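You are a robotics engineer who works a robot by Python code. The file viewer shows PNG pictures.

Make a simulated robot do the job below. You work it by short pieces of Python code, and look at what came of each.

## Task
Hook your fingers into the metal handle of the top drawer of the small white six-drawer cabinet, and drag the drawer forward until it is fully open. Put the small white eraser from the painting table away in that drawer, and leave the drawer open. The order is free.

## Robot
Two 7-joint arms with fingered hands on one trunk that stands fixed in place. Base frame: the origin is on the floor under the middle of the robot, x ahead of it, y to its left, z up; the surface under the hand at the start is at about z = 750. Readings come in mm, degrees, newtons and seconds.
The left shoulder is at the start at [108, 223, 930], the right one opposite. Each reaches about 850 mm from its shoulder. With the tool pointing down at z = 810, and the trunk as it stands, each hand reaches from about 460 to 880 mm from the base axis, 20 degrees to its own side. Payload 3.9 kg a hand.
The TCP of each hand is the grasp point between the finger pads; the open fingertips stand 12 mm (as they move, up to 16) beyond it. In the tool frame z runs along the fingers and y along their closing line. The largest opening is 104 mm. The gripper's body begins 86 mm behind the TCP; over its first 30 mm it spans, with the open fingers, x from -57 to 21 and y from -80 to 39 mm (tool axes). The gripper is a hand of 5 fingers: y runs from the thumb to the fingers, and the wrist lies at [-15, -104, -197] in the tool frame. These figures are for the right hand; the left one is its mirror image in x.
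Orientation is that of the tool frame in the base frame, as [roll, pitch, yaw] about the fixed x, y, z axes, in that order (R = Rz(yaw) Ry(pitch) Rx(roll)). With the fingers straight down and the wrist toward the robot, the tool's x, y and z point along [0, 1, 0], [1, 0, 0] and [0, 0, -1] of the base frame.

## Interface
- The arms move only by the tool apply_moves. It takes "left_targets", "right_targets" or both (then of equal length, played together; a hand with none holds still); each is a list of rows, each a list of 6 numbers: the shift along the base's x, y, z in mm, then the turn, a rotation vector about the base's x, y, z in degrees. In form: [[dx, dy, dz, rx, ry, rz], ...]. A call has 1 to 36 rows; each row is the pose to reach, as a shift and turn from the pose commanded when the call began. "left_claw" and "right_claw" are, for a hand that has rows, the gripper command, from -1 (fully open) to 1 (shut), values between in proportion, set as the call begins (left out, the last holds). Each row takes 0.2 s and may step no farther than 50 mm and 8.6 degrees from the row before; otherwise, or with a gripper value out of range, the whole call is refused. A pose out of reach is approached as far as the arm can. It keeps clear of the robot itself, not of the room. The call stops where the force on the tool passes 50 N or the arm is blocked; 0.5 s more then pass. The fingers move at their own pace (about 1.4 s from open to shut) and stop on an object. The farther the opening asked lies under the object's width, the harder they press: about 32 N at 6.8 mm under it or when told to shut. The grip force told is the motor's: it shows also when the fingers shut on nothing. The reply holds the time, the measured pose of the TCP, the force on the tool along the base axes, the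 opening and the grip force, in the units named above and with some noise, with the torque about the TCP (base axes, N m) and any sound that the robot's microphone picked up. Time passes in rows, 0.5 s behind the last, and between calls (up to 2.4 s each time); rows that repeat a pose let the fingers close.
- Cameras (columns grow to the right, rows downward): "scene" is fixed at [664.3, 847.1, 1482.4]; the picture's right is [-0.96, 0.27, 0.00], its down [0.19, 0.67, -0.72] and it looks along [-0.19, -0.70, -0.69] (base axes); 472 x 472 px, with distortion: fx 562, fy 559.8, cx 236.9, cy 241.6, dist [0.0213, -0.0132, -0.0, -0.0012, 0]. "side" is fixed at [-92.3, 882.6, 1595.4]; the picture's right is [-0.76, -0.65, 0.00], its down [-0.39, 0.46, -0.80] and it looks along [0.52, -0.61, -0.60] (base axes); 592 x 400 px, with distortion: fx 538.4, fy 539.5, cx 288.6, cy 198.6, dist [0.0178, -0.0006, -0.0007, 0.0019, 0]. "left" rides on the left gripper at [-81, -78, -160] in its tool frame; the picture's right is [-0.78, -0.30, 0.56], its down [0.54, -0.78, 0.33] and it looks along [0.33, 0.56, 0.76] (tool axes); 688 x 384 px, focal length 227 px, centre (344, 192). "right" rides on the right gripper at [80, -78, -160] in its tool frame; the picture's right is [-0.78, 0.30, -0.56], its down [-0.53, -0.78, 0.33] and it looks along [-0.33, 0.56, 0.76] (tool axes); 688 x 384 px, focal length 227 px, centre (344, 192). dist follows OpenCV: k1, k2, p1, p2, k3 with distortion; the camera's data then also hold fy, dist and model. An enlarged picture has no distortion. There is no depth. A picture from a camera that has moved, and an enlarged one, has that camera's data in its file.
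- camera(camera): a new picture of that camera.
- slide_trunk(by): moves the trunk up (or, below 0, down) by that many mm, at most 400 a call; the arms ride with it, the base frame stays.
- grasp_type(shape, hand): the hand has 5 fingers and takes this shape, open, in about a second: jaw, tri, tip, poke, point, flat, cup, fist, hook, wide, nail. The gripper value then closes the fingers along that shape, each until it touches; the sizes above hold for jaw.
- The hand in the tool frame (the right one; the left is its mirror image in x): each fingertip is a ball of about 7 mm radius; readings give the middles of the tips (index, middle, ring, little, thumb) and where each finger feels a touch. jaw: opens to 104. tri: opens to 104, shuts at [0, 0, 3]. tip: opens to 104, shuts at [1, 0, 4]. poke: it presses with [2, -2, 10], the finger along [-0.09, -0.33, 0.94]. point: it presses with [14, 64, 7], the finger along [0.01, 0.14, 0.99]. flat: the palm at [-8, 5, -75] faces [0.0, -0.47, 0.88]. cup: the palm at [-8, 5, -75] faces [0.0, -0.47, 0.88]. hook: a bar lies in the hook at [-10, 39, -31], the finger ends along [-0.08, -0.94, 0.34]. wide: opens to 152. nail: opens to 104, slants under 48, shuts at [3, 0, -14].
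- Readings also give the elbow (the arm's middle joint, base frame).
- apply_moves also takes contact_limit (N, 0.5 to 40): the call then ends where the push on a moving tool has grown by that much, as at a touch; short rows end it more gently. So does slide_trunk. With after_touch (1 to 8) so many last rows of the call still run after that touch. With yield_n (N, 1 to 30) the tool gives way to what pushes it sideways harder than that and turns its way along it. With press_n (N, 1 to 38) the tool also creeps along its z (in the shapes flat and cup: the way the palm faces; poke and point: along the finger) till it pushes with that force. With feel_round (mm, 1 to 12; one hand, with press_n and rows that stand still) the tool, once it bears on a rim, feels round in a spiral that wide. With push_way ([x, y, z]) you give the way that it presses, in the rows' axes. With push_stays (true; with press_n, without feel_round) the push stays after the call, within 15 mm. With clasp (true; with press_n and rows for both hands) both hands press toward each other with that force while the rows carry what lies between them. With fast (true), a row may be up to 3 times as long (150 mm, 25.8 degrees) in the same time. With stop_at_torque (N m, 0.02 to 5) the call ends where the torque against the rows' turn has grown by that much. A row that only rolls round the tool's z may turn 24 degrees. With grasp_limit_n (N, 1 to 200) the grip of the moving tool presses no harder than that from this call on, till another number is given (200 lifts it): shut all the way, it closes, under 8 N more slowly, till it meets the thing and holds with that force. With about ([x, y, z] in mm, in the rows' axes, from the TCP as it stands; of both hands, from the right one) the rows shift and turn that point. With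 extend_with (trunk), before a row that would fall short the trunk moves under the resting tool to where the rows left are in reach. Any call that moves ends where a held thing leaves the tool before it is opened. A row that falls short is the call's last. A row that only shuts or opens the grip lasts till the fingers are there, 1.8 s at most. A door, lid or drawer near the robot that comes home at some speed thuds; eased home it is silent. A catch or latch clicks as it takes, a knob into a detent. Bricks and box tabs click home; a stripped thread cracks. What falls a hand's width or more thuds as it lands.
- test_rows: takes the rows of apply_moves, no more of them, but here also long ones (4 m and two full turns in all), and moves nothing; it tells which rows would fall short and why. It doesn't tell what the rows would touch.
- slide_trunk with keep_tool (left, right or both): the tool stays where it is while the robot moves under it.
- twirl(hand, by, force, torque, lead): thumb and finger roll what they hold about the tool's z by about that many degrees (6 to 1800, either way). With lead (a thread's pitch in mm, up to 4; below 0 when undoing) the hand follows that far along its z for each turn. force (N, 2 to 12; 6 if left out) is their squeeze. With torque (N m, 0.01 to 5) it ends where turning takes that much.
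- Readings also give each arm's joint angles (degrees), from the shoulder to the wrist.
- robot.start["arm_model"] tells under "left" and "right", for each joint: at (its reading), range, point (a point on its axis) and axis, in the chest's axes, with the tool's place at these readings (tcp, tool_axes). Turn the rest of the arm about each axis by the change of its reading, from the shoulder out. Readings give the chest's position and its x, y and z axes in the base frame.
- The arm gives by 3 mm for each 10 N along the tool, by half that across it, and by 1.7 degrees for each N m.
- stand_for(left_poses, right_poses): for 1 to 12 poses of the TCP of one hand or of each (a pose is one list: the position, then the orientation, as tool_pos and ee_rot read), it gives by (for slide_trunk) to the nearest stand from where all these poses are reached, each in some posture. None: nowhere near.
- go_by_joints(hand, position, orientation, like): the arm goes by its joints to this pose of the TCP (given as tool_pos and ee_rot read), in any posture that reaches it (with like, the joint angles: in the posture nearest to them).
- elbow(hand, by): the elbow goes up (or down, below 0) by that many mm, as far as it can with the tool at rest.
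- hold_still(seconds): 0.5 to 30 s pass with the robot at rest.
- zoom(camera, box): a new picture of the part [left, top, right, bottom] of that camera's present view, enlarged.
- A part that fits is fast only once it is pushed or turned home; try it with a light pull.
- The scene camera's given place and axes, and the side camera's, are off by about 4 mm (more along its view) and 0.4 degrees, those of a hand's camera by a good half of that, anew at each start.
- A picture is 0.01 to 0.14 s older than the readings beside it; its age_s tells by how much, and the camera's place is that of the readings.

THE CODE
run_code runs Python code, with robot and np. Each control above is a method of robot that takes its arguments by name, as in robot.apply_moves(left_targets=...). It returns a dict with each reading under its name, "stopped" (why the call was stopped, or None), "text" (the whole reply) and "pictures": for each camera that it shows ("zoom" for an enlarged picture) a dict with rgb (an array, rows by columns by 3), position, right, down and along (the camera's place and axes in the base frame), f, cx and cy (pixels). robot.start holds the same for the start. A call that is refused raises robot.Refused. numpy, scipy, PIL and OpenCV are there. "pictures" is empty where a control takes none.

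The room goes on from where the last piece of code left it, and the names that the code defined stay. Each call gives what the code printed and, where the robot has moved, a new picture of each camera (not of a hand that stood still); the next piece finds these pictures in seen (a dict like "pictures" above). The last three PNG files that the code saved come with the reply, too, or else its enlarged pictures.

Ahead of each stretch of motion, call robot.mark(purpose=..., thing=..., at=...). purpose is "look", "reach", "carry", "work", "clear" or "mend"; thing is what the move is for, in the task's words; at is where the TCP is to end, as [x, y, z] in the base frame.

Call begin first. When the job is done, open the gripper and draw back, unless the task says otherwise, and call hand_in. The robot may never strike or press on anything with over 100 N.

Request:
begin()

```text
The code runs in /workdir/runs/start0.
time: 0.0
left_tool_pos: [437.6, 418.2, 1026.1]
left_ee_rot: [-179.9, 0.1, 90.0]
left_force: [-0.3, 1.2, 0.6]
left_moment: [0.0, 0.01, -0.01]
left_opening: 103.6
left_finger_force: 0.1
left_shape: jaw
left_fingertips: [[-5.2, 58.4, 2.9], [11.2, 59.1, 3.7], [27.6, 59.6, -0.1], [43.5, 56.2, -19.4], [0.3, -59.6, 2.2]]
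left_joint angles: [124.7, 73.8, -43.5, 102.8, 89.2, -115.4, 26.2]
left_elbow: [205.2, 533.6, 971.4]
right_tool_pos: [552.3, -7.7, 953.1]
right_ee_rot: [-179.9, 0.2, 90.1]
right_force: [0.4, -0.2, -0.1]
right_moment: [0.0, 0.02, -0.04]
right_opening: 103.5
right_finger_force: 0.1
right_shape: jaw
right_fingertips: [[6.3, 58.3, 3.0], [-10.8, 58.9, 4.3], [-27.6, 57.9, 0.2], [-43.6, 56.8, -18.6], [0.8, -58.7, 1.9]]
right_joint angles: [128.0, 17.0, -70.2, 96.3, -107.5, 105.2, -106.3]
right_elbow: [410.2, -300.3, 1031.3]
trunk travel left (down, up): [-75.0, 316.0]
chest position: [72.9, 1.1, 942.3]
chest axes: [[0.9375, -0.0008, -0.348], [0.0002, 1.0, -0.0018], [0.348, 0.0016, 0.9375]]
at 0 s; pictures: scene, right, left, side
```

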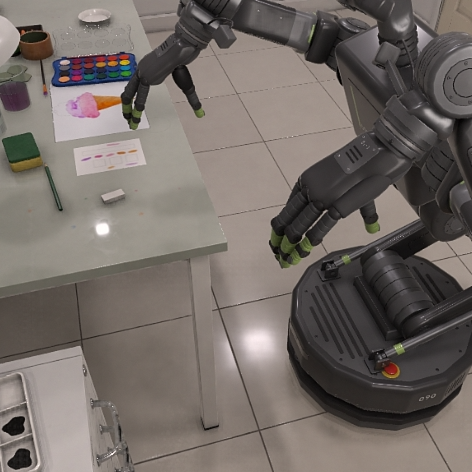

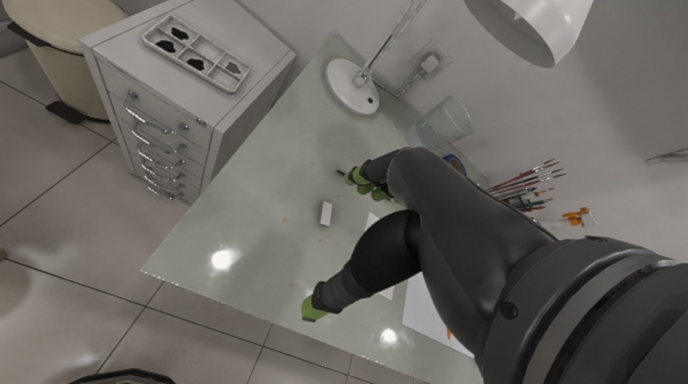

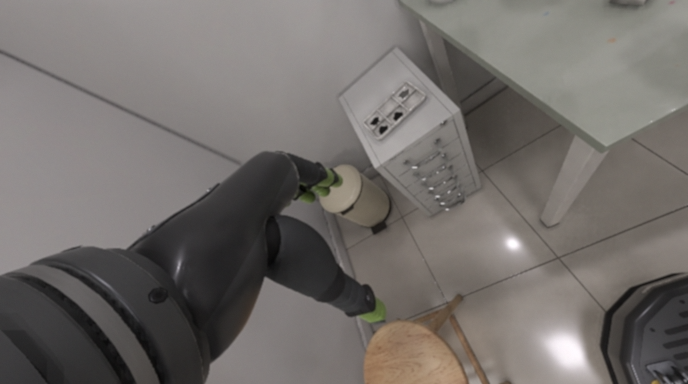

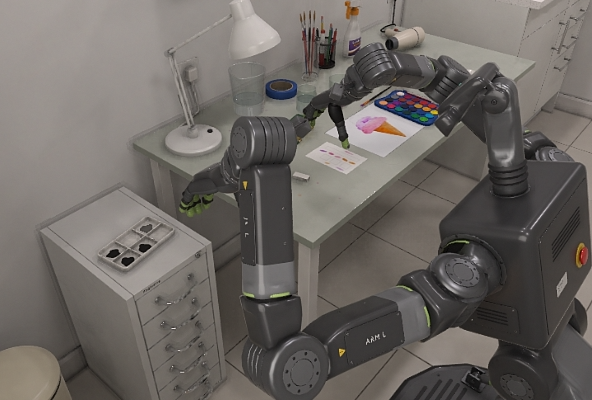

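```python
import pickle
print(robot.start.keys())
for k,v in robot.start['pictures'].items():
    print(k,{a:(b if a!='rgb' else b.shape) for a,b in v.items()})
print(robot.start['arm_model'])
Z={}
Z['side_cab']=robot.zoom(camera='side',box=[110,230,240,360])['pictures']['zoom']
Z['left_cab']=robot.zoom(camera='left',box=[370,100,490,220])['pictures']['zoom']
Z['right_cab']=robot.zoom(camera='right',box=[80,40,240,200])['pictures']['zoom']
for k,v in Z.items():
    print(k,{a:(b if a!='rgb' else b.shape) for a,b in v.items()})
```

```text
dict_keys(['stopped', 'text', 'time', 'left_tool_pos', 'left_ee_rot', 'left_force', 'left_moment', 'left_opening', 'left_finger_force', 'left_shape', 'left_fingertips', 'left_joint angles', 'left_elbow', 'right_tool_pos', 'right_ee_rot', 'right_force', 'right_moment', 'right_opening', 'right_finger_force', 'right_shape', 'right_fingertips', 'right_joint angles', 'right_elbow', 'trunk travel left (down, up)', 'chest position', 'chest axes', 'pictures', 'arm_model'])
scene {'position': array([ 664.3,  847.1, 1482.4]), 'right': array([-0.9633,  0.2685,  0.    ]), 'down': array([ 0.1854,  0.6652, -0.7233]), 'along': array([-0.1942, -0.6967, -0.6906]), 'f': 562.0, 'cx': 236.9, 'cy': 241.6, 'fy': 559.8, 'dist': array([ 0.0213, -0.0132, -0.    , -0.0012,  0.    ]), 'model': 'radial', 'age_s': 0.043, 'rgb': (472, 472, 3)}
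right {'position': array([ 475.9,   71.8, 1112.5]), 'right': array([ 0.295 , -0.7751,  0.5587]), 'down': array([-0.7779, -0.5344, -0.3306]), 'along': array([ 0.5548, -0.3371, -0.7606]), 'f': 227.3, 'cx': 344.0, 'cy': 192.0, 'age_s': 0.039, 'rgb': (384, 688, 3)}
left {'position': array([ 359.8,  336.8, 1185.6]), 'right': array([-0.2952, -0.7767, -0.5565]), 'down': array([-0.7759,  0.5347, -0.3346]), 'along': array([ 0.5575,  0.333 , -0.7605]), 'f': 227.3, 'cx': 344.0, 'cy': 192.0, 'age_s': 0.044, 'rgb': (384, 688, 3)}
side {'position': array([ -92.3,  882.6, 1595.4]), 'right': array([-0.7603, -0.6496,  0.    ]), 'down': array([-0.3904,  0.4569, -0.7993]), 'along': array([ 0.5192, -0.6077, -0.6009]), 'f': 538.4, 'cx': 288.6, 'cy': 198.6, 'fy': 539.5, 'dist': array([ 0.0178, -0.0006, -0.0007,  0.0019,  0.    ]), 'model': 'radial', 'age_s': 0.022, 'rgb': (400, 592, 3)}
{'left': {'at': [124.71, 73.82, -43.52, 102.8, 89.18, -115.41, 26.22], 'range': [[-66.0, 170.0], [-23.0, 147.0], [-147.0, 147.0], [2.0, 144.0], [-164.0, 164.0], [-115.0, 115.0], [-172.0, 172.0]], 'point': [[37.1, 151.9, 0.2], [37.0, 221.4, 0.3], [59.5, 315.7, 16.1], [114.3, 532.1, 72.5], [126.5, 511.1, 168.3], [141.8, 428.6, 356.0], [188.1, 428.7, 326.4]], 'axis': [[0.0006, -1.0, -0.0017], [-0.5718, -0.0017, 0.8204], [-0.2279, -0.9603, -0.1609], [0.9652, -0.2011, -0.167], [-0.0743, 0.4013, -0.9129], [-0.2368, -0.8964, -0.3747], [-0.8431, -0.0021, 0.5377]], 'slides': [False, False, False, False, False, False, False], 'tcp': [308.6, 414.1, 207.7], 'tool_axes': [[-0.0009, 1.0, 0.0025], [0.9369, -0.0001, 0.3497], [0.3497, 0.0026, -0.9369]]}, 'right': {'at': [127.95, 17.01, -70.17, 96.27, -107.46, 105.19, -106.26], 'range': [[-66.0, 170.0], [-23.0, 147.0], [-147.0, 147.0], [2.0, 144.0], [-164.0, 164.0], [-115.0, 115.0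], [-172.0, 172.0]], 'point': [[37.3, -155.2, -0.3], [37.3, -224.7, -0.4], [111.3, -253.5, 57.5], [284.0, -302.8, 201.5], [291.6, -217.1, 250.1], [276.1, -26.8, 326.5], [322.4, -26.7, 296.9]], 'axis': [[0.0006, -1.0, -0.0017], [0.6172, 0.0017, -0.7868], [0.7525, -0.2931, 0.5898], [-0.6585, -0.326, 0.6783], [-0.0757, 0.9254, 0.3713], [-0.5167, 0.2821, -0.8084], [0.8429, 0.0017, -0.5381]], 'slides': [False, False, False, False, False, False, False], 'tcp': [442.8, -11.3, 178.2], 'tool_axes': [[-0.0003, 1.0, 0.0027], [0.937, -0.0006, 0.3493], [0.3493, 0.0026, -0.937]]}}
side_cab {'position': array([ -92.3,  882.6, 1595.4]), 'right': array([-0.7603, -0.6496,  0.    ]), 'down': array([-0.3904,  0.4569, -0.7993]), 'along': array([ 0.5192, -0.6077, -0.6009]), 'f': 1656.4, 'cx': 645.5, 'cy': -96.5, 'age_s': 0.022, 'rgb': (399, 592, 3)}
left_cab {'position': array([ 359.8,  336.8, 1185.6]), 'right': array([-0.2952, -0.7767, -0.5565]), 'down': array([-0.7759,  0.5347, -0.3346]), 'along': array([ 0.5575,  0.333 , -0.7605]), 'f': 727.4, 'cx': 68.8, 'cy': 294.4, 'age_s': 0.044, 'rgb': (384, 688, 3)}
right_cab {'position': array([ 475.9,   71.8, 1112.5]), 'right': array([ 0.295 , -0.7751,  0.5587]), 'down': array([-0.7779, -0.5344, -0.3306]), 'along': array([ 0.5548, -0.3371, -0.7606]), 'f': 545.5, 'cx': 785.6, 'cy': 364.8, 'age_s': 0.039, 'rgb': (384, 688, 3)}
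at 0 s; pictures: 002_zoom.png, 003_zoom.png, 004_zoom.png
```

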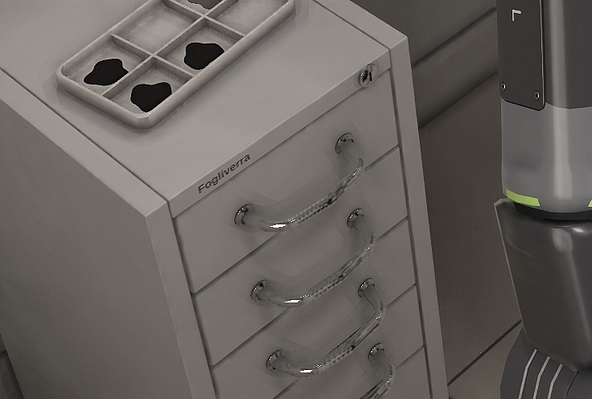

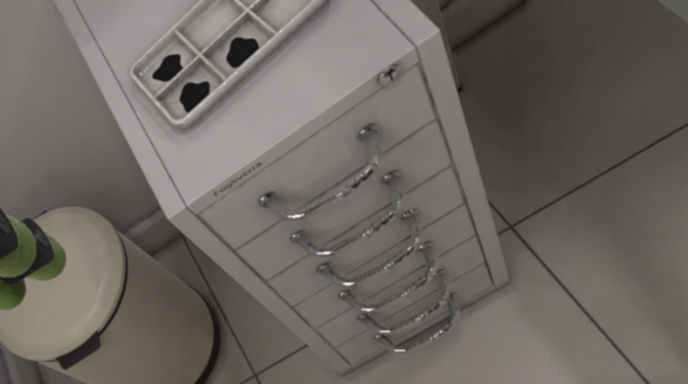

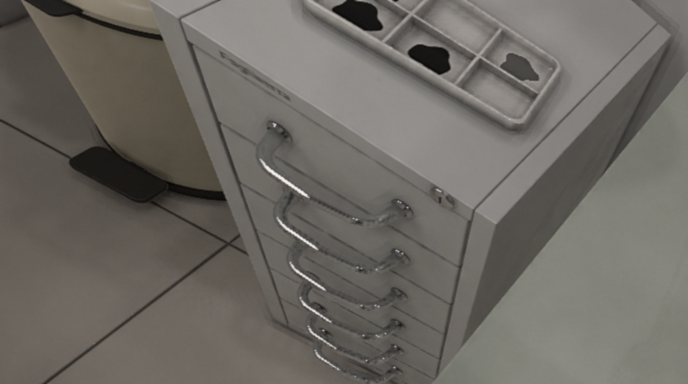

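```python
from PIL import Image, ImageDraw
import cv2
from scipy.spatial.transform import Rotation as Rot
np.set_printoptions(precision=1,suppress=True)
def ray(c,u,v):
    if 'dist' in c:
        K=np.array([[c['f'],0,c['cx']],[0,c.get('fy',c['f']),c['cy']],[0,0,1]])
        x,y=cv2.undistortPoints(np.array([[[u,v]]],float),K,np.array(c['dist']))[0,0]
    else:
        x=(u-c['cx'])/c['f']; y=(v-c['cy'])/c.get('fy',c['f'])
    d=np.array(c['along'])+x*np.array(c['right'])+y*np.array(c['down'])
    return np.array(c['position']),d/np.linalg.norm(d)
def proj(c,P):
    q=np.array(P,float)-c['position']
    x=q@c['right']/(q@c['along']); y=q@c['down']/(q@c['along'])
    if 'dist' in c:
        k1,k2,p1,p2,k3=c['dist']; r2=x*x+y*y
        s=1+k1*r2+k2*r2*r2+k3*r2**3
        x,y=x*s+2*p1*x*y+p2*(r2+2*x*x), y*s+p1*(r2+2*y*y)+2*p2*x*y
    return np.array([c['cx']+c['f']*x,c['cy']+c.get('fy',c['f'])*y])
def tri(obs):
    A=np.zeros((3,3));b=np.zeros(3);R=[]
    for c,u,v in obs:
        o,d=ray(c,u,v);M=np.eye(3)-np.outer(d,d);A+=M;b+=M@o;R.append((o,M))
    P=np.linalg.solve(A,b)
    return P,np.array([np.linalg.norm(M@(P-o)) for o,M in R])
def onz(c,u,v,z):
    o,d=ray(c,u,v);return o+d*(z-o[2])/d[2]
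def zoom(name,cam,box):
    Z[name]=robot.zoom(camera=cam,box=box)['pictures']['zoom'];return Z[name]
zoom('s1','side',[135,255,215,320])
zoom('l1','left',[395,135,465,185])
zoom('r1','right',[115,80,205,145])
for k in ['s1','l1','r1']: print(k,{a:(b if a!='rgb' else b.shape) for a,b in Z[k].items()})
```

```text
s1 {'position': array([ -92.3,  882.6, 1595.4]), 'right': array([-0.8, -0.6,  0. ]), 'down': array([-0.4,  0.5, -0.8]), 'along': array([ 0.5, -0.6, -0.6]), 'f': 3312.9, 'cx': 995.2, 'cy': -346.5, 'age_s': 0.022, 'rgb': (399, 592, 3)}
l1 {'position': array([ 359.8,  336.8, 1185.6]), 'right': array([-0.3, -0.8, -0.6]), 'down': array([-0.8,  0.5, -0.3]), 'along': array([ 0.6,  0.3, -0.8]), 'f': 1745.7, 'cx': -316.5, 'cy': 437.8, 'age_s': 0.044, 'rgb': (384, 688, 3)}
r1 {'position': array([ 475.9,   71.8, 1112.5]), 'right': array([ 0.3, -0.8,  0.6]), 'down': array([-0.8, -0.5, -0.3]), 'along': array([ 0.6, -0.3, -0.8]), 'f': 1342.8, 'cx': 1431.0, 'cy': 661.7, 'age_s': 0.039, 'rgb': (384, 688, 3)}
at 0 s; pictures: 005_zoom.png, 006_zoom.png, 007_zoom.png
```

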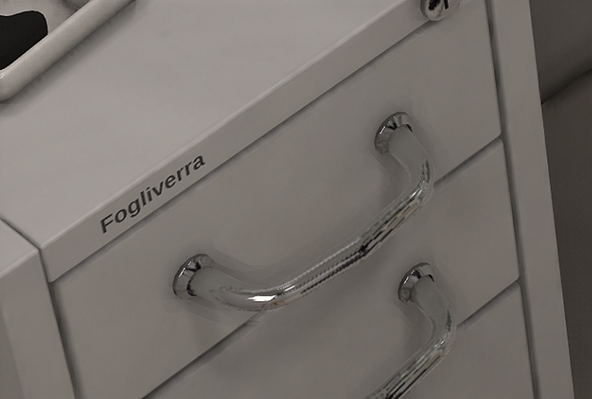

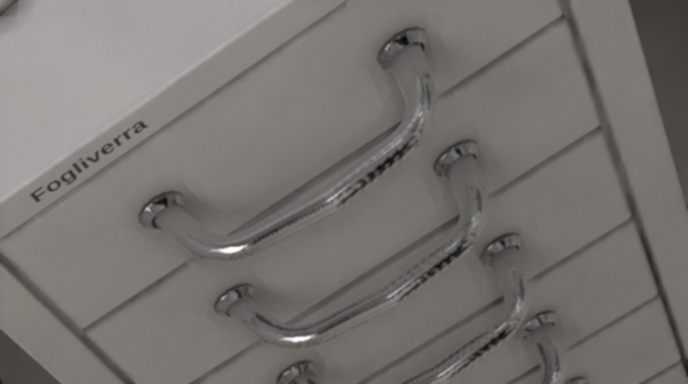

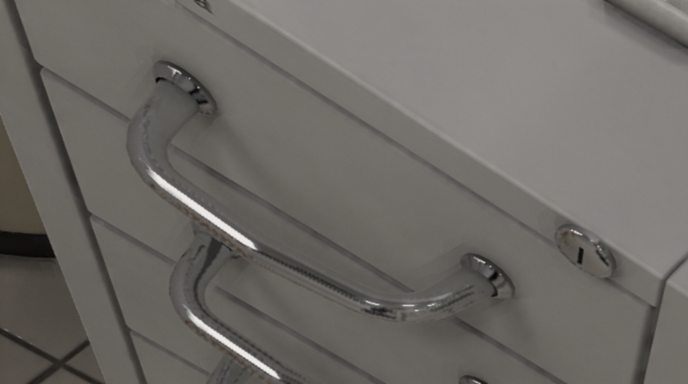

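```python
s1,l1,r1=Z['s1'],Z['l1'],Z['r1']
A,e=tri([(s1,193,277),(l1,162,210),(r1,185,88)]);print('left foot',A,e)
B,e=tri([(s1,394,134),(l1,403,48),(r1,487,277)]);print('right foot',B,e)
print(np.linalg.norm(A-B),np.degrees(np.arctan2(*(A-B)[:2])))
sc,lc,rc=Z['side_cab'],Z['left_cab'],Z['right_cab']
print('top front left',tri([(sc,146,215),(lc,169,218)]))
print('top front right',tri([(sc,407,38),(lc,439,30),(rc,494,224)]))
print('lock',tri([(sc,368,76),(lc,389,75),(rc,443,196)]))
print('2nd foot l',tri([(sc,260,291),(lc,298,238),(rc,292,197)]))
print('2nd foot r',tri([(sc,356,218),(lc,391,178),(rc,400,259)]))
print('drawer1 bottom left',tri([(sc,193,293),(lc,235,250),(rc,219,122)]))
print('drawer1 bottom right',tri([(sc,399,146),(lc,436,120),(rc,460,266)]))
print('drawer1 top left',tri([(sc,173,218),(lc,199,215),(rc,190,45)]))
zoom('sc1','scene',[50,340,180,470])
zoom('sc2','scene',[80,170,145,225])
zoom('r2','right',[295,185,365,240])
```

```text
left foot [782.2 374.6 549.2] [2.2 1.1 2.3]
right foot [781.8 264.  549.8] [1.9 1.5 2.5]
110.62039871985978 0.2320129125690833
top front left (array([786.2, 457.8, 616. ]), array([1.2, 1.2]))
top front right (array([782.4, 181. , 618.1]), array([2.1, 2.3, 2.6]))
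lock (array([782.8, 229.4, 606.6]), array([1.1, 1.5, 1. ]))
2nd foot l (array([781.1, 374.5, 451.5]), array([4. , 1.7, 5.6]))
2nd foot r (array([781.4, 263.3, 452.9]), array([3.4, 1.7, 4.6]))
drawer1 bottom left (array([783.9, 434.5, 501.5]), array([3.7, 0.8, 3.3]))
drawer1 bottom right (array([785. , 203.7, 498.8]), array([1.3, 0.9, 0.7]))
drawer1 top left (array([783.5, 435.6, 594. ]), array([4. , 1.3, 3.5]))
at 0 s; pictures: 008_zoom.png, 009_zoom.png, 010_zoom.png
```

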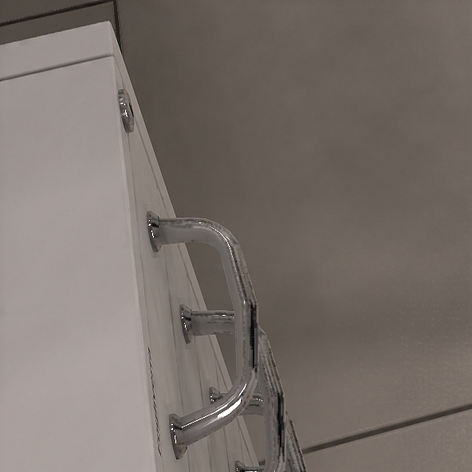

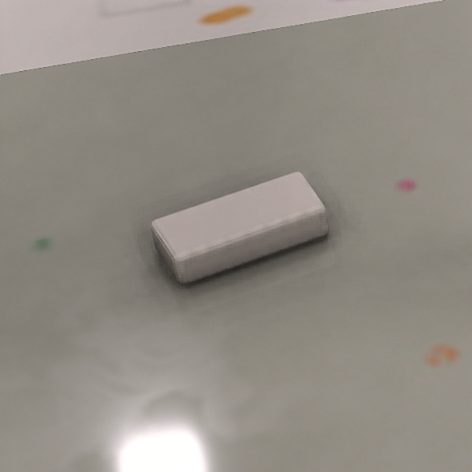

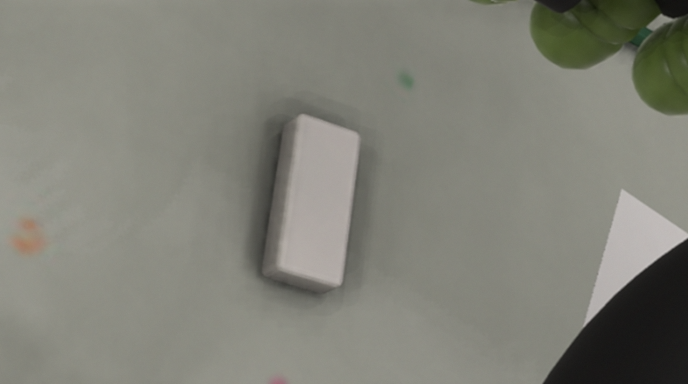

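```python
sc1,sc2,r2=Z['sc1'],Z['sc2'],Z['r2']
print('left foot',tri([(s1,193,277),(l1,162,210),(r1,185,88),(sc1,177,436)]))
print('right foot',tri([(s1,394,134),(l1,403,48),(r1,487,277),(sc1,153,231)]))
z=549
for nm,c,pts in [('scene',sc1,[(153,231),(185,230),(205,230),(225,243),(238,275),(247,310),(247,350),(245,385),(232,406),(200,425),(177,436)]),
  ('side',s1,[(193,277),(215,287),(240,298),(265,300),(300,285),(360,251),(400,215),(421,190),(420,165),(405,145)]),
  ('left',l1,[(162,210),(185,232),(205,247),(230,250),(280,225),(335,200),(380,165),(410,135),(420,100),(410,70)]),
  ('right',r1,[(185,88),(160,115),(147,145),(160,180),(200,213),(250,250),(320,285),(375,307),(410,308),(450,295)])]:
    print(nm,[tuple(onz(c,u,v,z)[:2].round(0)) for u,v in pts])
# eraser
cs=[(152,223),(300,172),(325,207),(177,256)]
cr=[(360,133),(342,286),(277,268),(300,114)]
for a,b in zip(cs,cr): print(tri([(sc2,*a),(r2,*b)]))
print('dots',tri([(sc2,42,243),(r2,406,79)]),tri([(sc2,443,355),(r2,28,237)]))
zoom('s2','side',[280,160,325,195])
zoom('l2','left',[600,0,660,30])
zoom('s3','side',[0,150,330,400])
```

```text
left foot (array([775.7, 372.7, 557.8]), array([6.7, 1.2, 2.9, 5.5]))
right foot (array([775.6, 263.3, 558.7]), array([6.3, 1.3, 2.7, 5.2]))
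scene [(np.float64(775.0), np.float64(252.0)), (np.float64(759.0), np.float64(255.0)), (np.float64(749.0), np.float64(258.0)), (np.float64(740.0), np.float64(268.0)), (np.float64(736.0), np.float64(288.0)), (np.float64(734.0), np.float64(308.0)), (np.float64(737.0), np.float64(329.0)), (np.float64(740.0), np.float64(347.0)), (np.float64(747.0), np.float64(356.0)), (np.float64(763.0), np.float64(361.0)), (np.float64(774.0), np.float64(363.0))]
side [(np.float64(785.0), np.float64(375.0)), (np.float64(773.0), np.float64(373.0)), (np.float64(761.0), np.float64(370.0)), (np.float64(752.0), np.float64(364.0)), (np.float64(747.0), np.float64(349.0)), (np.float64(743.0), np.float64(320.0)), (np.float64(746.0), np.float64(295.0)), (np.float64(750.0), np.float64(279.0)), (np.float64(761.0), np.float64(270.0)), (np.float64(776.0), np.float64(266.0))]
left [(np.float64(783.0), np.float64(374.0)), (np.float64(767.0), np.float64(371.0)), (np.float64(756.0), np.float64(367.0)), (np.float64(748.0), np.float64(360.0)), (np.float64(745.0), np.float64(338.0)), (np.float64(741.0), np.float64(316.0)), (np.float64(744.0), np.float64(295.0)), (np.float64(748.0), np.float64(280.0)), (np.float64(759.0), np.float64(270.0)), (np.float64(773.0), np.float64(266.0))]
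right [(np.float64(780.0), np.float64(374.0)), (np.float64(765.0), np.float64(371.0)), (np.float64(752.0), np.float64(366.0)), (np.float64(743.0), np.float64(355.0)), (np.float64(740.0), np.float64(339.0)), (np.float64(737.0), np.float64(321.0)), (np.float64(740.0), np.float64(298.0)), (np.float64(743.0), np.float64(281.0)), (np.float64(751.0), np.float64(273.0)), (np.float64(764.0), np.float64(268.0))]
(array([688.5, -67. , 772.6]), array([2.5, 2.5]))
(array([646.6, -77.4, 773.8]), array([2.4, 2.4]))
(array([641.7, -59.2, 774.3]), array([2.7, 2.7]))
(array([683. , -49.2, 773.7]), array([2.9, 2.9]))
dots (array([718.7, -78.5, 762.6]), array([3.1, 3.1])) (array([619.7,  -2.1, 764.1]), array([1.7, 1.7]))
at 0 s; pictures: 011_zoom.png, 012_zoom.png, 013_zoom.png
```

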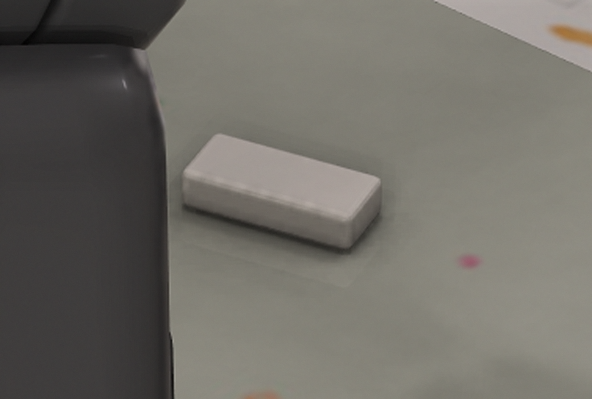

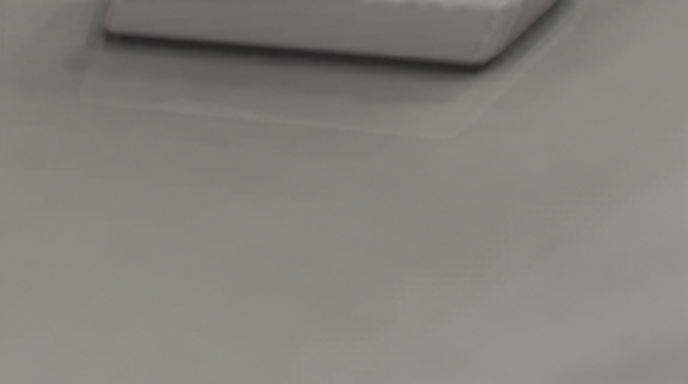

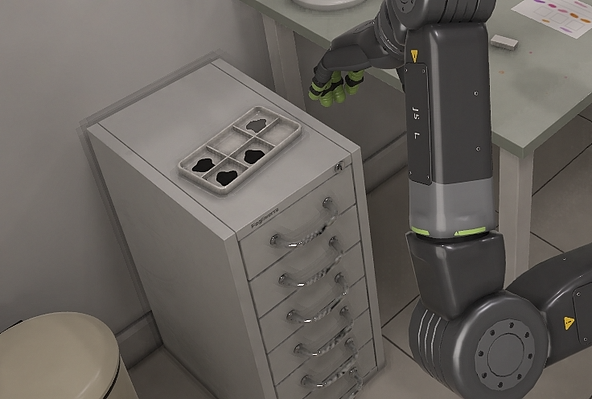

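```python
zoom('tc_sc','scene',[185,205,265,285])
zoom('tc_r','right',[110,245,200,295])
zoom('tc_l','left',[560,120,650,170])
```

```text
at 0 s; pictures: 014_zoom.png, 015_zoom.png, 016_zoom.png
```

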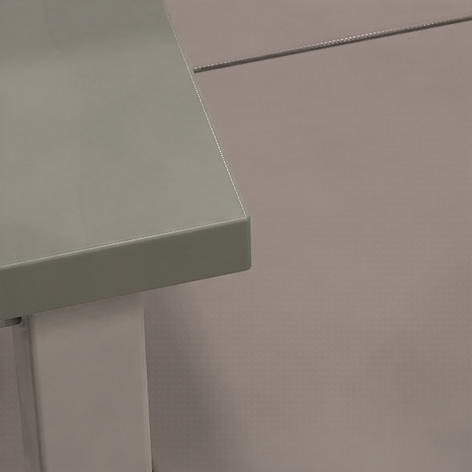

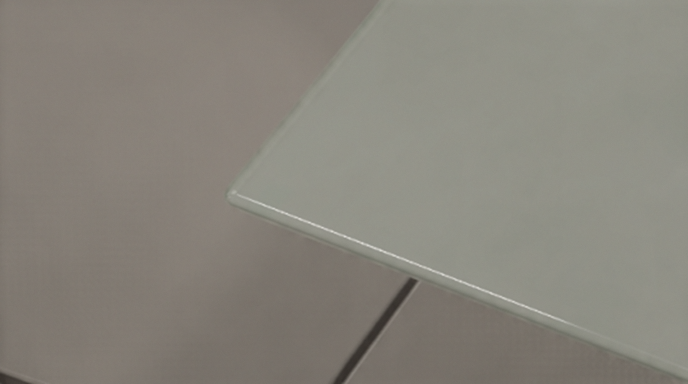

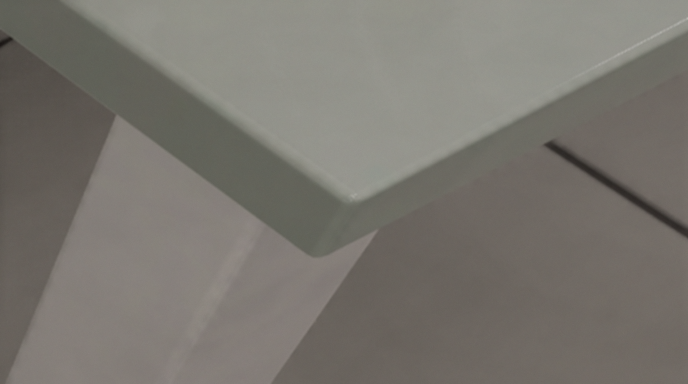

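```python
zoom('tc_s','side',[270,215,360,275])
zoom('fl_sc','scene',[255,170,395,290])
zoom('fr_sc','scene',[110,60,220,150])
```

```text
at 0 s; pictures: 017_zoom.png, 018_zoom.png, 019_zoom.png
```

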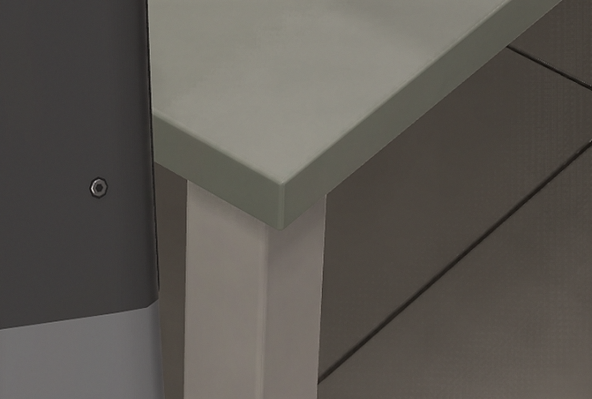

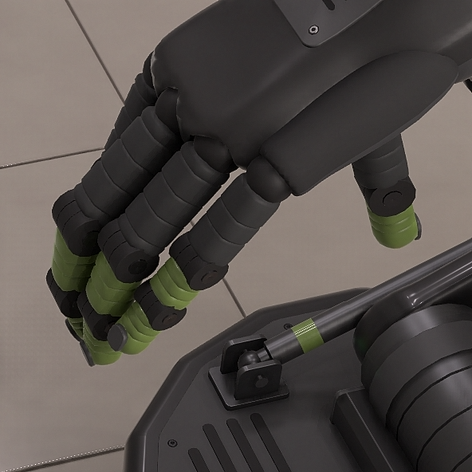

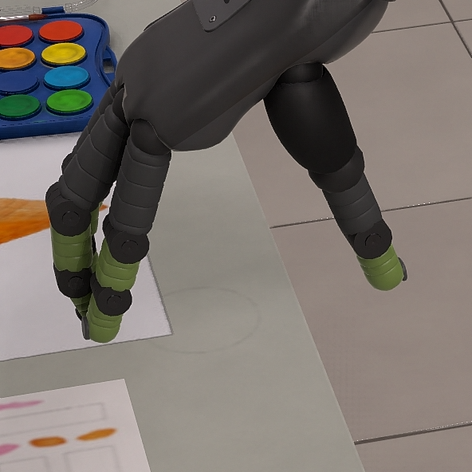

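```python
from scipy.optimize import least_squares
S=robot.start
def Rof(e): return Rot.from_euler('xyz',e,degrees=True).as_matrix()
def tipw(st,h,i): return np.array(st[h+'_tool_pos'])+Rof(st[h+'_ee_rot'])@np.array(st[h+'_fingertips'][i])
print(proj(Z['fl_sc'],tipw(S,'left',4)),proj(Z['fl_sc'],tipw(S,'left',3)),proj(Z['fr_sc'],tipw(S,'right',4)),proj(Z['fr_sc'],tipw(S,'right',0)))
camof={}
for k,c in Z.items():
    for n,p in S['pictures'].items():
        if np.allclose(c['position'],p['position'],atol=0.5): camof[k]=n
pts={
'footL':[('s1',193,277),('l1',162,210),('r1',185,88),('sc1',176,436)],
'footR':[('s1',394,134),('l1',403,48),('r1',487,277),('sc1',152,231)],
'tfr':[('side_cab',407,38),('left_cab',439,30),('right_cab',494,224),('sc1',109,22)],
'tfl':[('side_cab',146,215),('left_cab',169,218)],
'lock':[('side_cab',368,76),('left_cab',389,75),('r1',585,251),('sc1',125,110)],
'f2L':[('side_cab',260,291),('l1',235,300)],
'f2R':[('s1',416,283),('l1',456,158),('right_cab',400,259),('sc1',185,323)],
'tc':[('tc_sc',247,217),('tc_r',234,194),('tc_l',353,199),('tc_s',283,183)],
'tcb':[('tc_sc',250,269),('tc_l',317,257),('tc_s',282,230)],
'e0':[('sc2',152,223),('r2',360,133),('s2',218,134)],
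'e1':[('sc2',300,172),('r2',342,286),('s2',380,178)],
'e2':[('sc2',325,207),('r2',277,268),('s2',348,218)],
'e3':[('sc2',177,256),('r2',300,114),('s2',183,175)],
'e2b':[('sc2',328,234),('r2',262,275),('s2',348,250),('l2',484,66)],
'e3b':[('sc2',182,283),('s2',184,207),('l2',106,35)],
'dg':[('sc2',42,243),('r2',406,79)],
'do':[('sc2',443,355),('r2',28,237)],
'dp':[('sc2',406,185),('s2',469,262),('r2',277,383)],
}
known=[('fl_sc',397,232,tipw(S,'left',4)),('fr_sc',386,275,tipw(S,'right',4)),('fr_sc',102,328,tipw(S,'right',0))]
names=['scene','side','left','right']
def corr(c,p):
    R=Rot.from_rotvec(np.radians(p[3:])).as_matrix()
    d=dict(c);d['position']=c['position']+p[:3]
    for k in ['right','down','along']: d[k]=R@c[k]
    return d
keys=list(pts)
P0=np.array([tri([(Z[k],u,v) for k,u,v in pts[n]])[0] for n in keys])
def res(x):
    cp={n:x[6*i:6*i+6] for i,n in enumerate(names)}
    P=x[24:].reshape(-1,3);r=[]
    for n in names:
        s=(4,0.4) if n in('scene','side') else (2.3,0.23)
        r+=list(cp[n][:3]/s[0])+list(cp[n][3:]/s[1])
    for n,p in zip(keys,P):
        for k,u,v in pts[n]:
            c=corr(Z[k],cp[camof[k]]);o,d=ray(c,u,v)
            r+=list(np.cross(d,p-o)/0.7)
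    for k,u,v,p in known:
        c=corr(Z[k],cp[camof[k]]);o,d=ray(c,u,v);r+=list(np.cross(d,p-o)/1.5)
    D=dict(zip(keys,P))
    r+=[(D['footL'][2]-D['footR'][2])/.5,(D['tc'][2]-D['dg'][2])/1,(D['tc'][2]-D['do'][2])/1,(D['tc'][2]-D['dp'][2])/1,(D['tfl'][2]-D['tfr'][2])/1]
    r+=list((D['f2R'][:2]-D['footR'][:2])/.7)
    return np.array(r)
sol=least_squares(res,np.r_[np.zeros(24),P0.ravel()],loss='soft_l1')
CP={n:sol.x[6*i:6*i+6] for i,n in enumerate(names)}
np.set_printoptions(precision=2)
print(CP)
D=dict(zip(keys,sol.x[24:].reshape(-1,3)))
for n in keys: print(n,D[n],tri([(corr(Z[k],CP[camof[k]]),u,v) for k,u,v in pts[n]])[1])
ZC={k:corr(c,CP[camof[k]]) for k,c in Z.items()}
z=D['footL'][2]
for nm,pp in [('sc1',[(153,231),(185,230),(205,230),(225,243),(238,275),(247,310),(247,350),(245,385),(232,406),(200,425),(177,436)]),
  ('s1',[(193,277),(215,287),(240,298),(265,300),(300,285),(360,251),(400,215),(421,190),(420,165),(405,145)]),
  ('l1',[(162,210),(185,232),(205,247),(230,250),(280,225),(335,200),(380,165),(410,135),(420,100),(410,70)]),
  ('r1',[(185,88),(160,115),(147,145),(160,180),(200,213),(250,250),(320,285),(375,307),(410,308),(450,295)])]:
    print(nm,[onz(ZC[nm],u,v,z)[:2].round(0).tolist() for u,v in pp])
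```

```text
[393.  256.3] [129.6 363.5] [386.6 300.4] [105.4 352.4]
{'scene': array([ 1.38,  0.59, -1.86,  0.43, -0.25, -0.17]), 'side': array([ 0.17, -1.01, -0.97, -0.16,  0.19,  0.04]), 'left': array([0.64, 0.08, 0.14, 0.04, 0.28, 0.03]), 'right': array([-1.63, -0.29,  0.58,  0.13, -0.08, -0.04])}
footL [777.59 374.26 551.85] [0.11 0.22 0.75 0.56]
footR [777.82 263.99 551.84] [0.34 0.1  0.17 0.1 ]
tfr [779.34 181.18 619.08] [0.3  0.76 0.78 0.49]
tfl [779.41 457.23 619.13] [0.4 0.4]
lock [777.76 229.49 608.98] [0.64 0.25 0.24 0.37]
f2L [777.89 374.1  455.08] [0.14 0.14]
f2R [777.71 263.7  455.38] [0.86 0.97 1.9  0.19]
tc [480.78 118.15 749.72] [0.22 0.07 0.17 0.07]
tcb [480.36 118.15 726.43] [0.24 0.15 0.32]
e0 [692.34 -70.26 759.87] [0.45 0.43 0.35]
e1 [650.19 -81.29 760.01] [0.46 0.33 0.41]
e2 [645.18 -62.67 760.5 ] [0.16 0.41 0.29]
e3 [687.08 -51.76 760.55] [0.48 0.08 0.55]
e2b [645.74 -63.3  750.59] [0.16 0.17 0.29 0.11]
e3b [687.24 -52.37 750.55] [0.4  0.33 0.12]
dg [723.04 -81.53 749.99] [0.03 0.03]
do [622.85  -4.07 749.93] [0. 0.]
dp [621.71 -79.   750.08] [0.15 0.41 0.35]
sc1 [[777.0, 264.0], [762.0, 268.0], [752.0, 271.0], [743.0, 281.0], [739.0, 300.0], [737.0, 320.0], [740.0, 341.0], [743.0, 358.0], [750.0, 367.0], [766.0, 372.0], [777.0, 375.0]]
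s1 [[778.0, 374.0], [766.0, 372.0], [754.0, 369.0], [745.0, 363.0], [740.0, 348.0], [736.0, 319.0], [739.0, 294.0], [743.0, 279.0], [755.0, 269.0], [769.0, 265.0]]
l1 [[777.0, 374.0], [762.0, 371.0], [751.0, 368.0], [743.0, 360.0], [740.0, 339.0], [736.0, 317.0], [739.0, 297.0], [743.0, 281.0], [753.0, 271.0], [768.0, 267.0]]
r1 [[778.0, 374.0], [764.0, 372.0], [751.0, 366.0], [742.0, 355.0], [739.0, 340.0], [736.0, 321.0], [738.0, 298.0], [742.0, 282.0], [749.0, 274.0], [763.0, 268.0]]
at 0 s; pictures: none, as the robot has not moved
```

```python
PC={n:corr(S['pictures'][n],CP[n]) for n in names}
print('cab back',onz(ZC['s3'],88,127,619),onz(ZC['s3'],219,58,619))
for z in (450,550,650):
    print('stool z',z,[onz(PC['left'],u,v,z)[:2].round(0).tolist() for u,v in [(363,365),(380,330),(405,321),(440,340),(467,380)]])
print('stool foot',onz(PC['left'],460,296,0))
zoom('st','left',[330,270,530,384])
def Rth(th,yaw=0):
    # tool z tilted forward by th, then yawed
    R0=np.array([[0,1,0],[1,0,0],[0,0,-1.]]).T
    return Rot.from_euler('z',yaw,degrees=True).as_matrix()@Rot.from_euler('y',-th,degrees=True).as_matrix()@R0
def eul(R): return Rot.from_matrix(R).as_euler('xyz',degrees=True)
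bar=np.array([736,319,552.])
hb=np.array([10,39,-31.])
p0=np.array(S['left_tool_pos']);R0=Rof(S['left_ee_rot'])
def row(p,R,p0=p0,R0=R0): return list(np.array(p)-p0)+list(Rot.from_matrix(R@R0.T).as_rotvec(degrees=True))
for th in (30,45,60):
    R=Rth(th);p=bar-R@hb
    print(th,p,eul(R))
    print(robot.stand_for(left_poses=[list(p)+list(eul(R)),list(p-[150,0,0])+list(eul(R)),list(p-[330,0,0])+list(eul(R))])['text'])
    print(robot.test_rows(left_targets=[row(p+[-40,0,120],R),row(p,R),row(p-[150,0,0],R),row(p-[250,0,0],R),row(p-[330,0,0],R)])['text'])
```

```text
cab back [1177.2   454.31  619.  ] [1177.38  181.33  619.  ]
stool z 450 [[317.0, 806.0], [384.0, 712.0], [382.0, 624.0], [313.0, 552.0], [223.0, 533.0]]
stool z 550 [[323.0, 742.0], [381.0, 661.0], [379.0, 585.0], [319.0, 522.0], [241.0, 506.0]]
stool z 650 [[329.0, 678.0], [378.0, 610.0], [376.0, 546.0], [326.0, 493.0], [260.0, 479.0]]
stool foot [405.95 517.26   0.  ]
30 [717.73 309.   505.65] [150.   0.  90.]
by: 0.0
every row is in reach
left fingertips at the last pose, as now bent (base frame): [[438.0, 302.0, 534.0], [439.0, 319.0, 534.0], [438.0, 336.0, 538.0], [426.0, 351.0, 553.0], [336.0, 308.0, 476.0]]
45 [730.34 309.   502.5 ] [135.   0.  90.]
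by: 0.0
every row is in reach
left fingertips at the last pose, as now bent (base frame): [[442.0, 302.0, 543.0], [443.0, 319.0, 543.0], [441.0, 336.0, 547.0], [426.0, 351.0, 558.0], [359.0, 308.0, 461.0]]
60 [743.35 309.   502.73] [120.   0.  90.]
by: 0.0
every row is in reach
left fingertips at the last pose, as now bent (base frame): [[444.0, 302.0, 553.0], [445.0, 319.0, 554.0], [442.0, 336.0, 557.0], [424.0, 351.0, 563.0], [384.0, 308.0, 452.0]]
at 0 s; pictures: scene, side, 020_zoom.png
```

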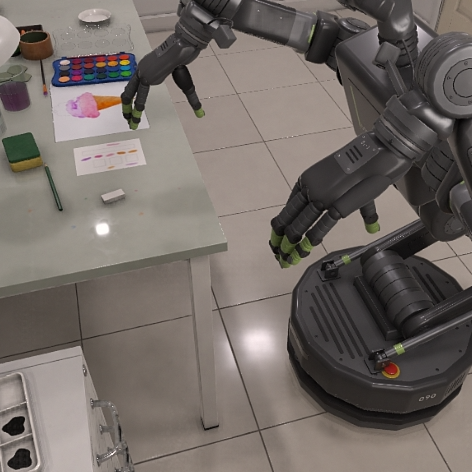

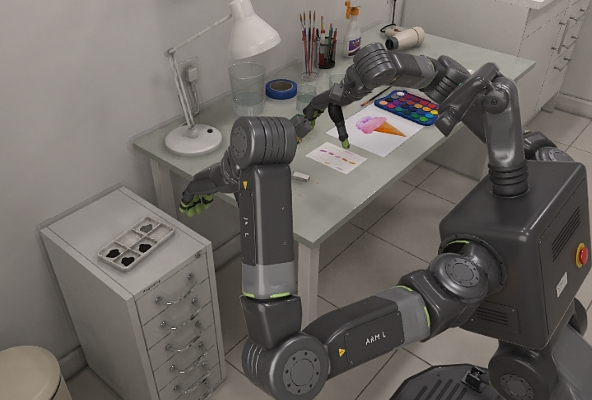

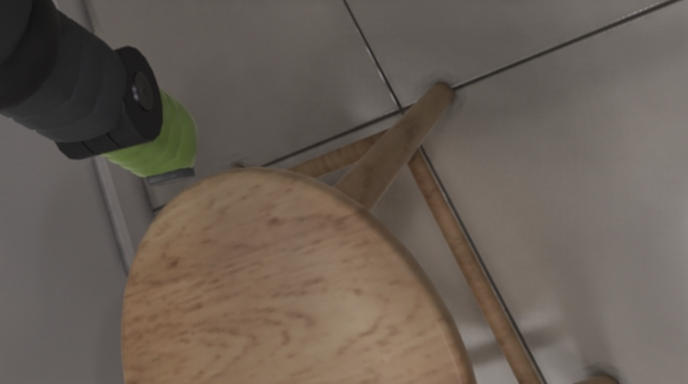

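```python
robot.mark(purpose='reach',thing='metal handle of the top drawer',at=[730,309,503])
r=robot.grasp_type(shape='hook',hand='left')
print(r['text'])
zoom('hk1','scene',[255,140,415,300])
zoom('hk2','side',[160,140,270,230])
```

```text
time: 1.6
left_tool_pos: [437.4, 418.6, 1025.6]
left_ee_rot: [-179.9, 0.1, 90.0]
left_force: [0.7, -0.2, -0.1]
left_moment: [0.02, -0.01, -0.02]
left_opening: 40.2
left_finger_force: 0.0
left_shape: hook
left_fingertips: [[-7.6, 34.2, -16.3], [10.0, 39.2, -8.6], [28.3, 34.2, -12.4], [47.3, 25.4, -27.2], [-51.1, 47.5, -42.1]]
left_joint angles: [124.6, 73.9, -43.5, 102.8, 89.2, -115.4, 26.2]
left_elbow: [204.7, 531.4, 970.6]
right_tool_pos: [552.2, -7.3, 953.0]
right_ee_rot: [-179.9, 0.2, 90.1]
right_force: [0.4, -0.8, -0.4]
right_moment: [0.02, 0.04, 0.0]
right_opening: 103.5
right_finger_force: 0.1
right_shape: jaw
right_fingertips: [[6.3, 58.3, 3.0], [-10.8, 58.9, 4.3], [-27.6, 57.9, 0.2], [-43.6, 56.8, -18.6], [0.8, -58.7, 1.9]]
right_joint angles: [128.0, 16.9, -70.2, 96.2, -107.4, 105.2, -106.3]
right_elbow: [409.8, -300.0, 1031.4]
trunk travel left (down, up): [-75.0, 316.0]
chest position: [73.0, 1.1, 942.3]
chest axes: [[0.9375, -0.0006, -0.348], [0.0, 1.0, -0.0018], [0.348, 0.0017, 0.9375]]
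at 2 s; pictures: scene, left, side, 029_zoom.png, 030_zoom.png
```

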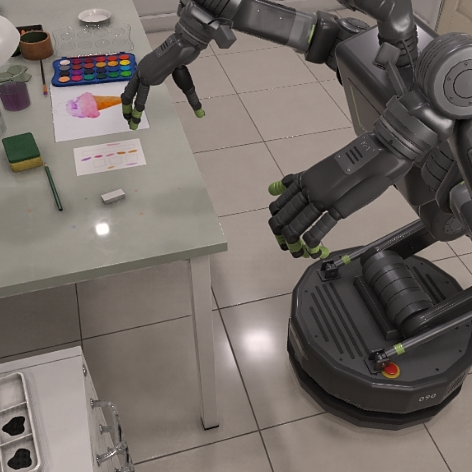

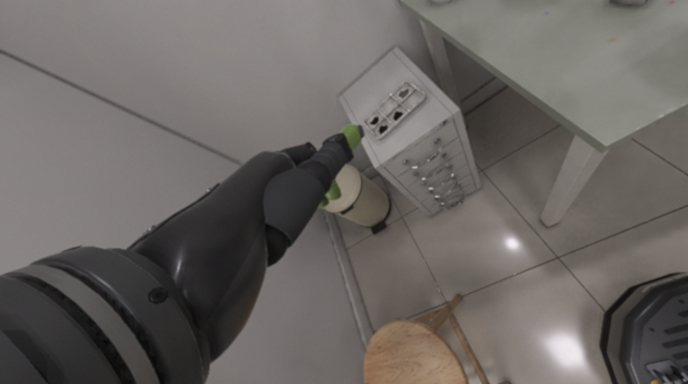

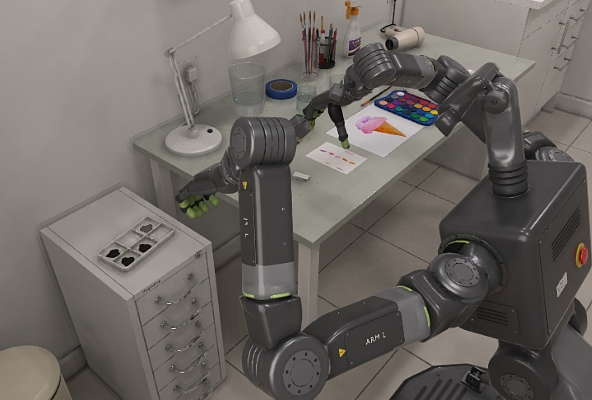

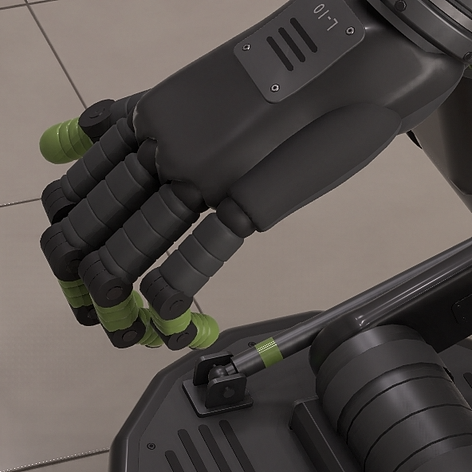

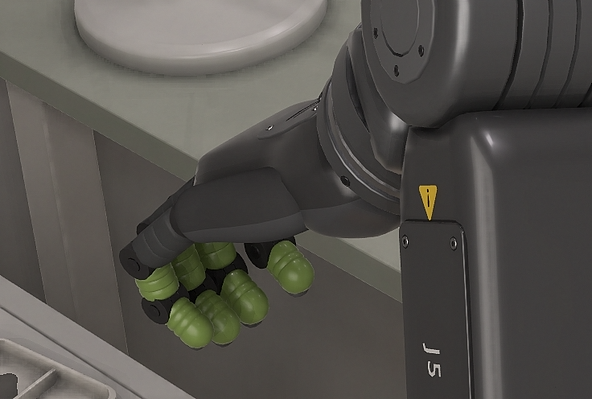

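```python
ST=r
def zoomc(name,cam,box):
    c=zoom(name,cam,box);camof[name]=cam
    ZC[name]=corr(c,CP[cam]) if cam in('scene','side') else c
    return ZC[name]
zoomc('hk3','scene',[262,180,342,265])
zoomc('hk4','side',[170,178,230,222])
zoomc('hk5','left',[270,110,390,220])
for k in ['hk3','hk4','hk5']:
    print(k,[proj(ZC[k],tipw(ST,'left',i)).round(0).tolist() for i in range(5)])
```

```text
hk3 [[210.0, 271.0], [214.0, 359.0], [270.0, 402.0], [355.0, 407.0], [88.0, 58.0]]
hk4 [[431.0, 220.0], [346.0, 286.0], [288.0, 327.0], [233.0, 333.0], [540.0, -22.0]]
hk5 [[349.0, 285.0], [311.0, 316.0], [255.0, 362.0], [168.0, 414.0], [415.0, 87.0]]
at 2 s; pictures: 032_zoom.png, 033_zoom.png, 034_zoom.png
```

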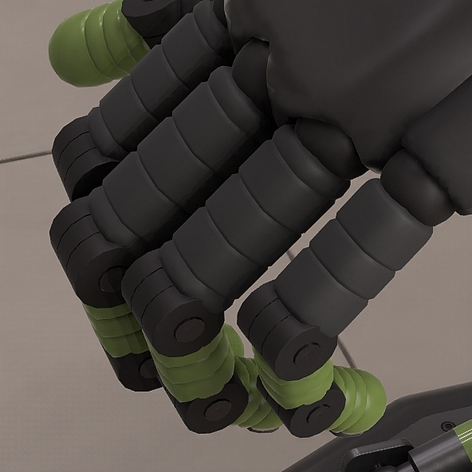

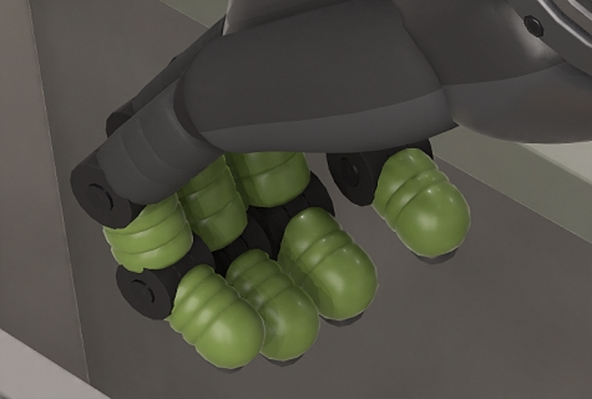

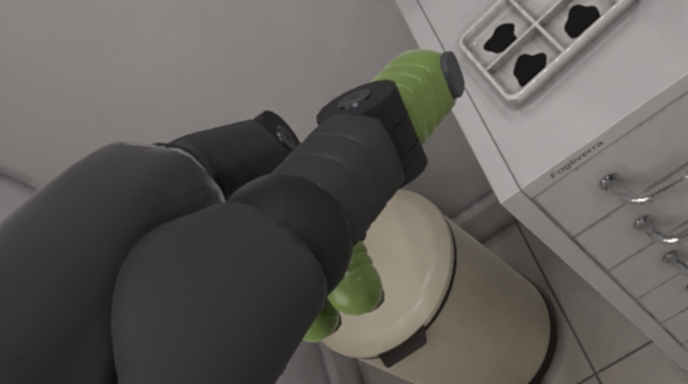

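```python
pL=np.array(ST['left_tool_pos']);RL=Rof(ST['left_ee_rot'])
def totool(P): return RL.T@(P-pL)
def onx(c,u,v,x):
    o,d=ray(c,u,v);o=totool(o);d=RL.T@d;return o+d*(x-o[0])/d[0]
for nm,a,b in [('lPIP',(307,355),(97,198)),('lDIP',(318,416),(143,291)),('lMCP',(415,190),(205,110))]:
    P,e=tri([(ZC['hk3'],*a),(ZC['hk4'],*b)]);print(nm,totool(P),e)
for x in (32,34,36): print('ring',onx(ZC['hk3'],190,330,x),onx(ZC['hk3'],220,409,x),onx(ZC['hk3'],315,160,x-8))
for x in (14,16,18): print('mid',onx(ZC['hk3'],113,279,x),onx(ZC['hk3'],150,368,x),onx(ZC['hk3'],245,85,x-8))
for x in (-4,-2,0): print('index',onx(ZC['hk4'],347,168,x),onx(ZC['hk3'],88,155,x-8))
for x in (-18,-16): print('index pip',onx(ZC['hk5'],283,132,x))
print('px/mm hk4',ZC['hk4']['f']/((pL-ZC['hk4']['position'])@ZC['hk4']['along']),'hk3',ZC['hk3']['f']/((pL-ZC['hk3']['position'])@ZC['hk3']['along']))
print('px/mm handle sc1',ZC['sc1']['f']/((bar-ZC['sc1']['position'])@ZC['sc1']['along']),'r1',ZC['r1']['f']/((bar-ZC['r1']['position'])@ZC['r1']['along']))
print('drawer face', tri([(ZC['side_cab'],193,293),(ZC['left_cab'],235,250),(ZC['right_cab'],219,122)]),tri([(ZC['side_cab'],399,146),(ZC['left_cab'],436,120),(ZC['right_cab'],460,266)]),tri([(ZC['side_cab'],173,218),(ZC['left_cab'],199,215),(ZC['right_cab'],190,45)]))
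zoomc('hb','scene',[85,392,135,470])
```

```text
lPIP [ 58.93  42.52 -56.07] [0.59 0.59]
lDIP [ 56.15  37.3  -36.24] [0.33 0.33]
lMCP [ 49.57  20.2  -81.63] [1.67 1.67]
ring [ 32.    54.66 -41.41] [ 32.    46.67 -17.55] [ 24.    28.95 -71.71]
ring [ 34.    55.53 -43.5 ] [ 34.    47.58 -19.76] [ 26.    29.93 -73.61]
ring [ 36.    56.4  -45.59] [ 36.    48.49 -21.97] [ 28.    30.91 -75.51]
mid [ 14.    64.07 -41.03] [ 14.    54.76 -14.  ] [  6.    36.7  -77.45]
mid [ 16.    64.86 -43.03] [ 16.    55.6  -16.14] [  8.    37.61 -79.24]
mid [ 18.    65.65 -45.03] [ 18.    56.43 -18.27] [ 10.    38.51 -81.03]
index [ -4.    52.51 -21.45] [-12.    60.95 -50.64]
index [ -2.    50.01 -23.8 ] [-10.    61.7  -52.49]
index [  0.    47.51 -26.15] [ -8.    62.46 -54.33]
index pip [-18.    62.06 -43.14]
index pip [-16.    66.5  -39.47]
px/mm hk4 5.451535084867803 hk3 4.724303870227464
px/mm handle sc1 2.0437568176348115 r1 2.745612033218193
drawer face (array([779.54, 433.89, 504.12]), array([1.28, 1.07, 0.38])) (array([780.77, 204.04, 501.26]), array([0.99, 1.37, 2.  ])) (array([779.35, 434.93, 596.08]), array([1.75, 1.11, 0.68]))
at 2 s; pictures: 035_zoom.png
```

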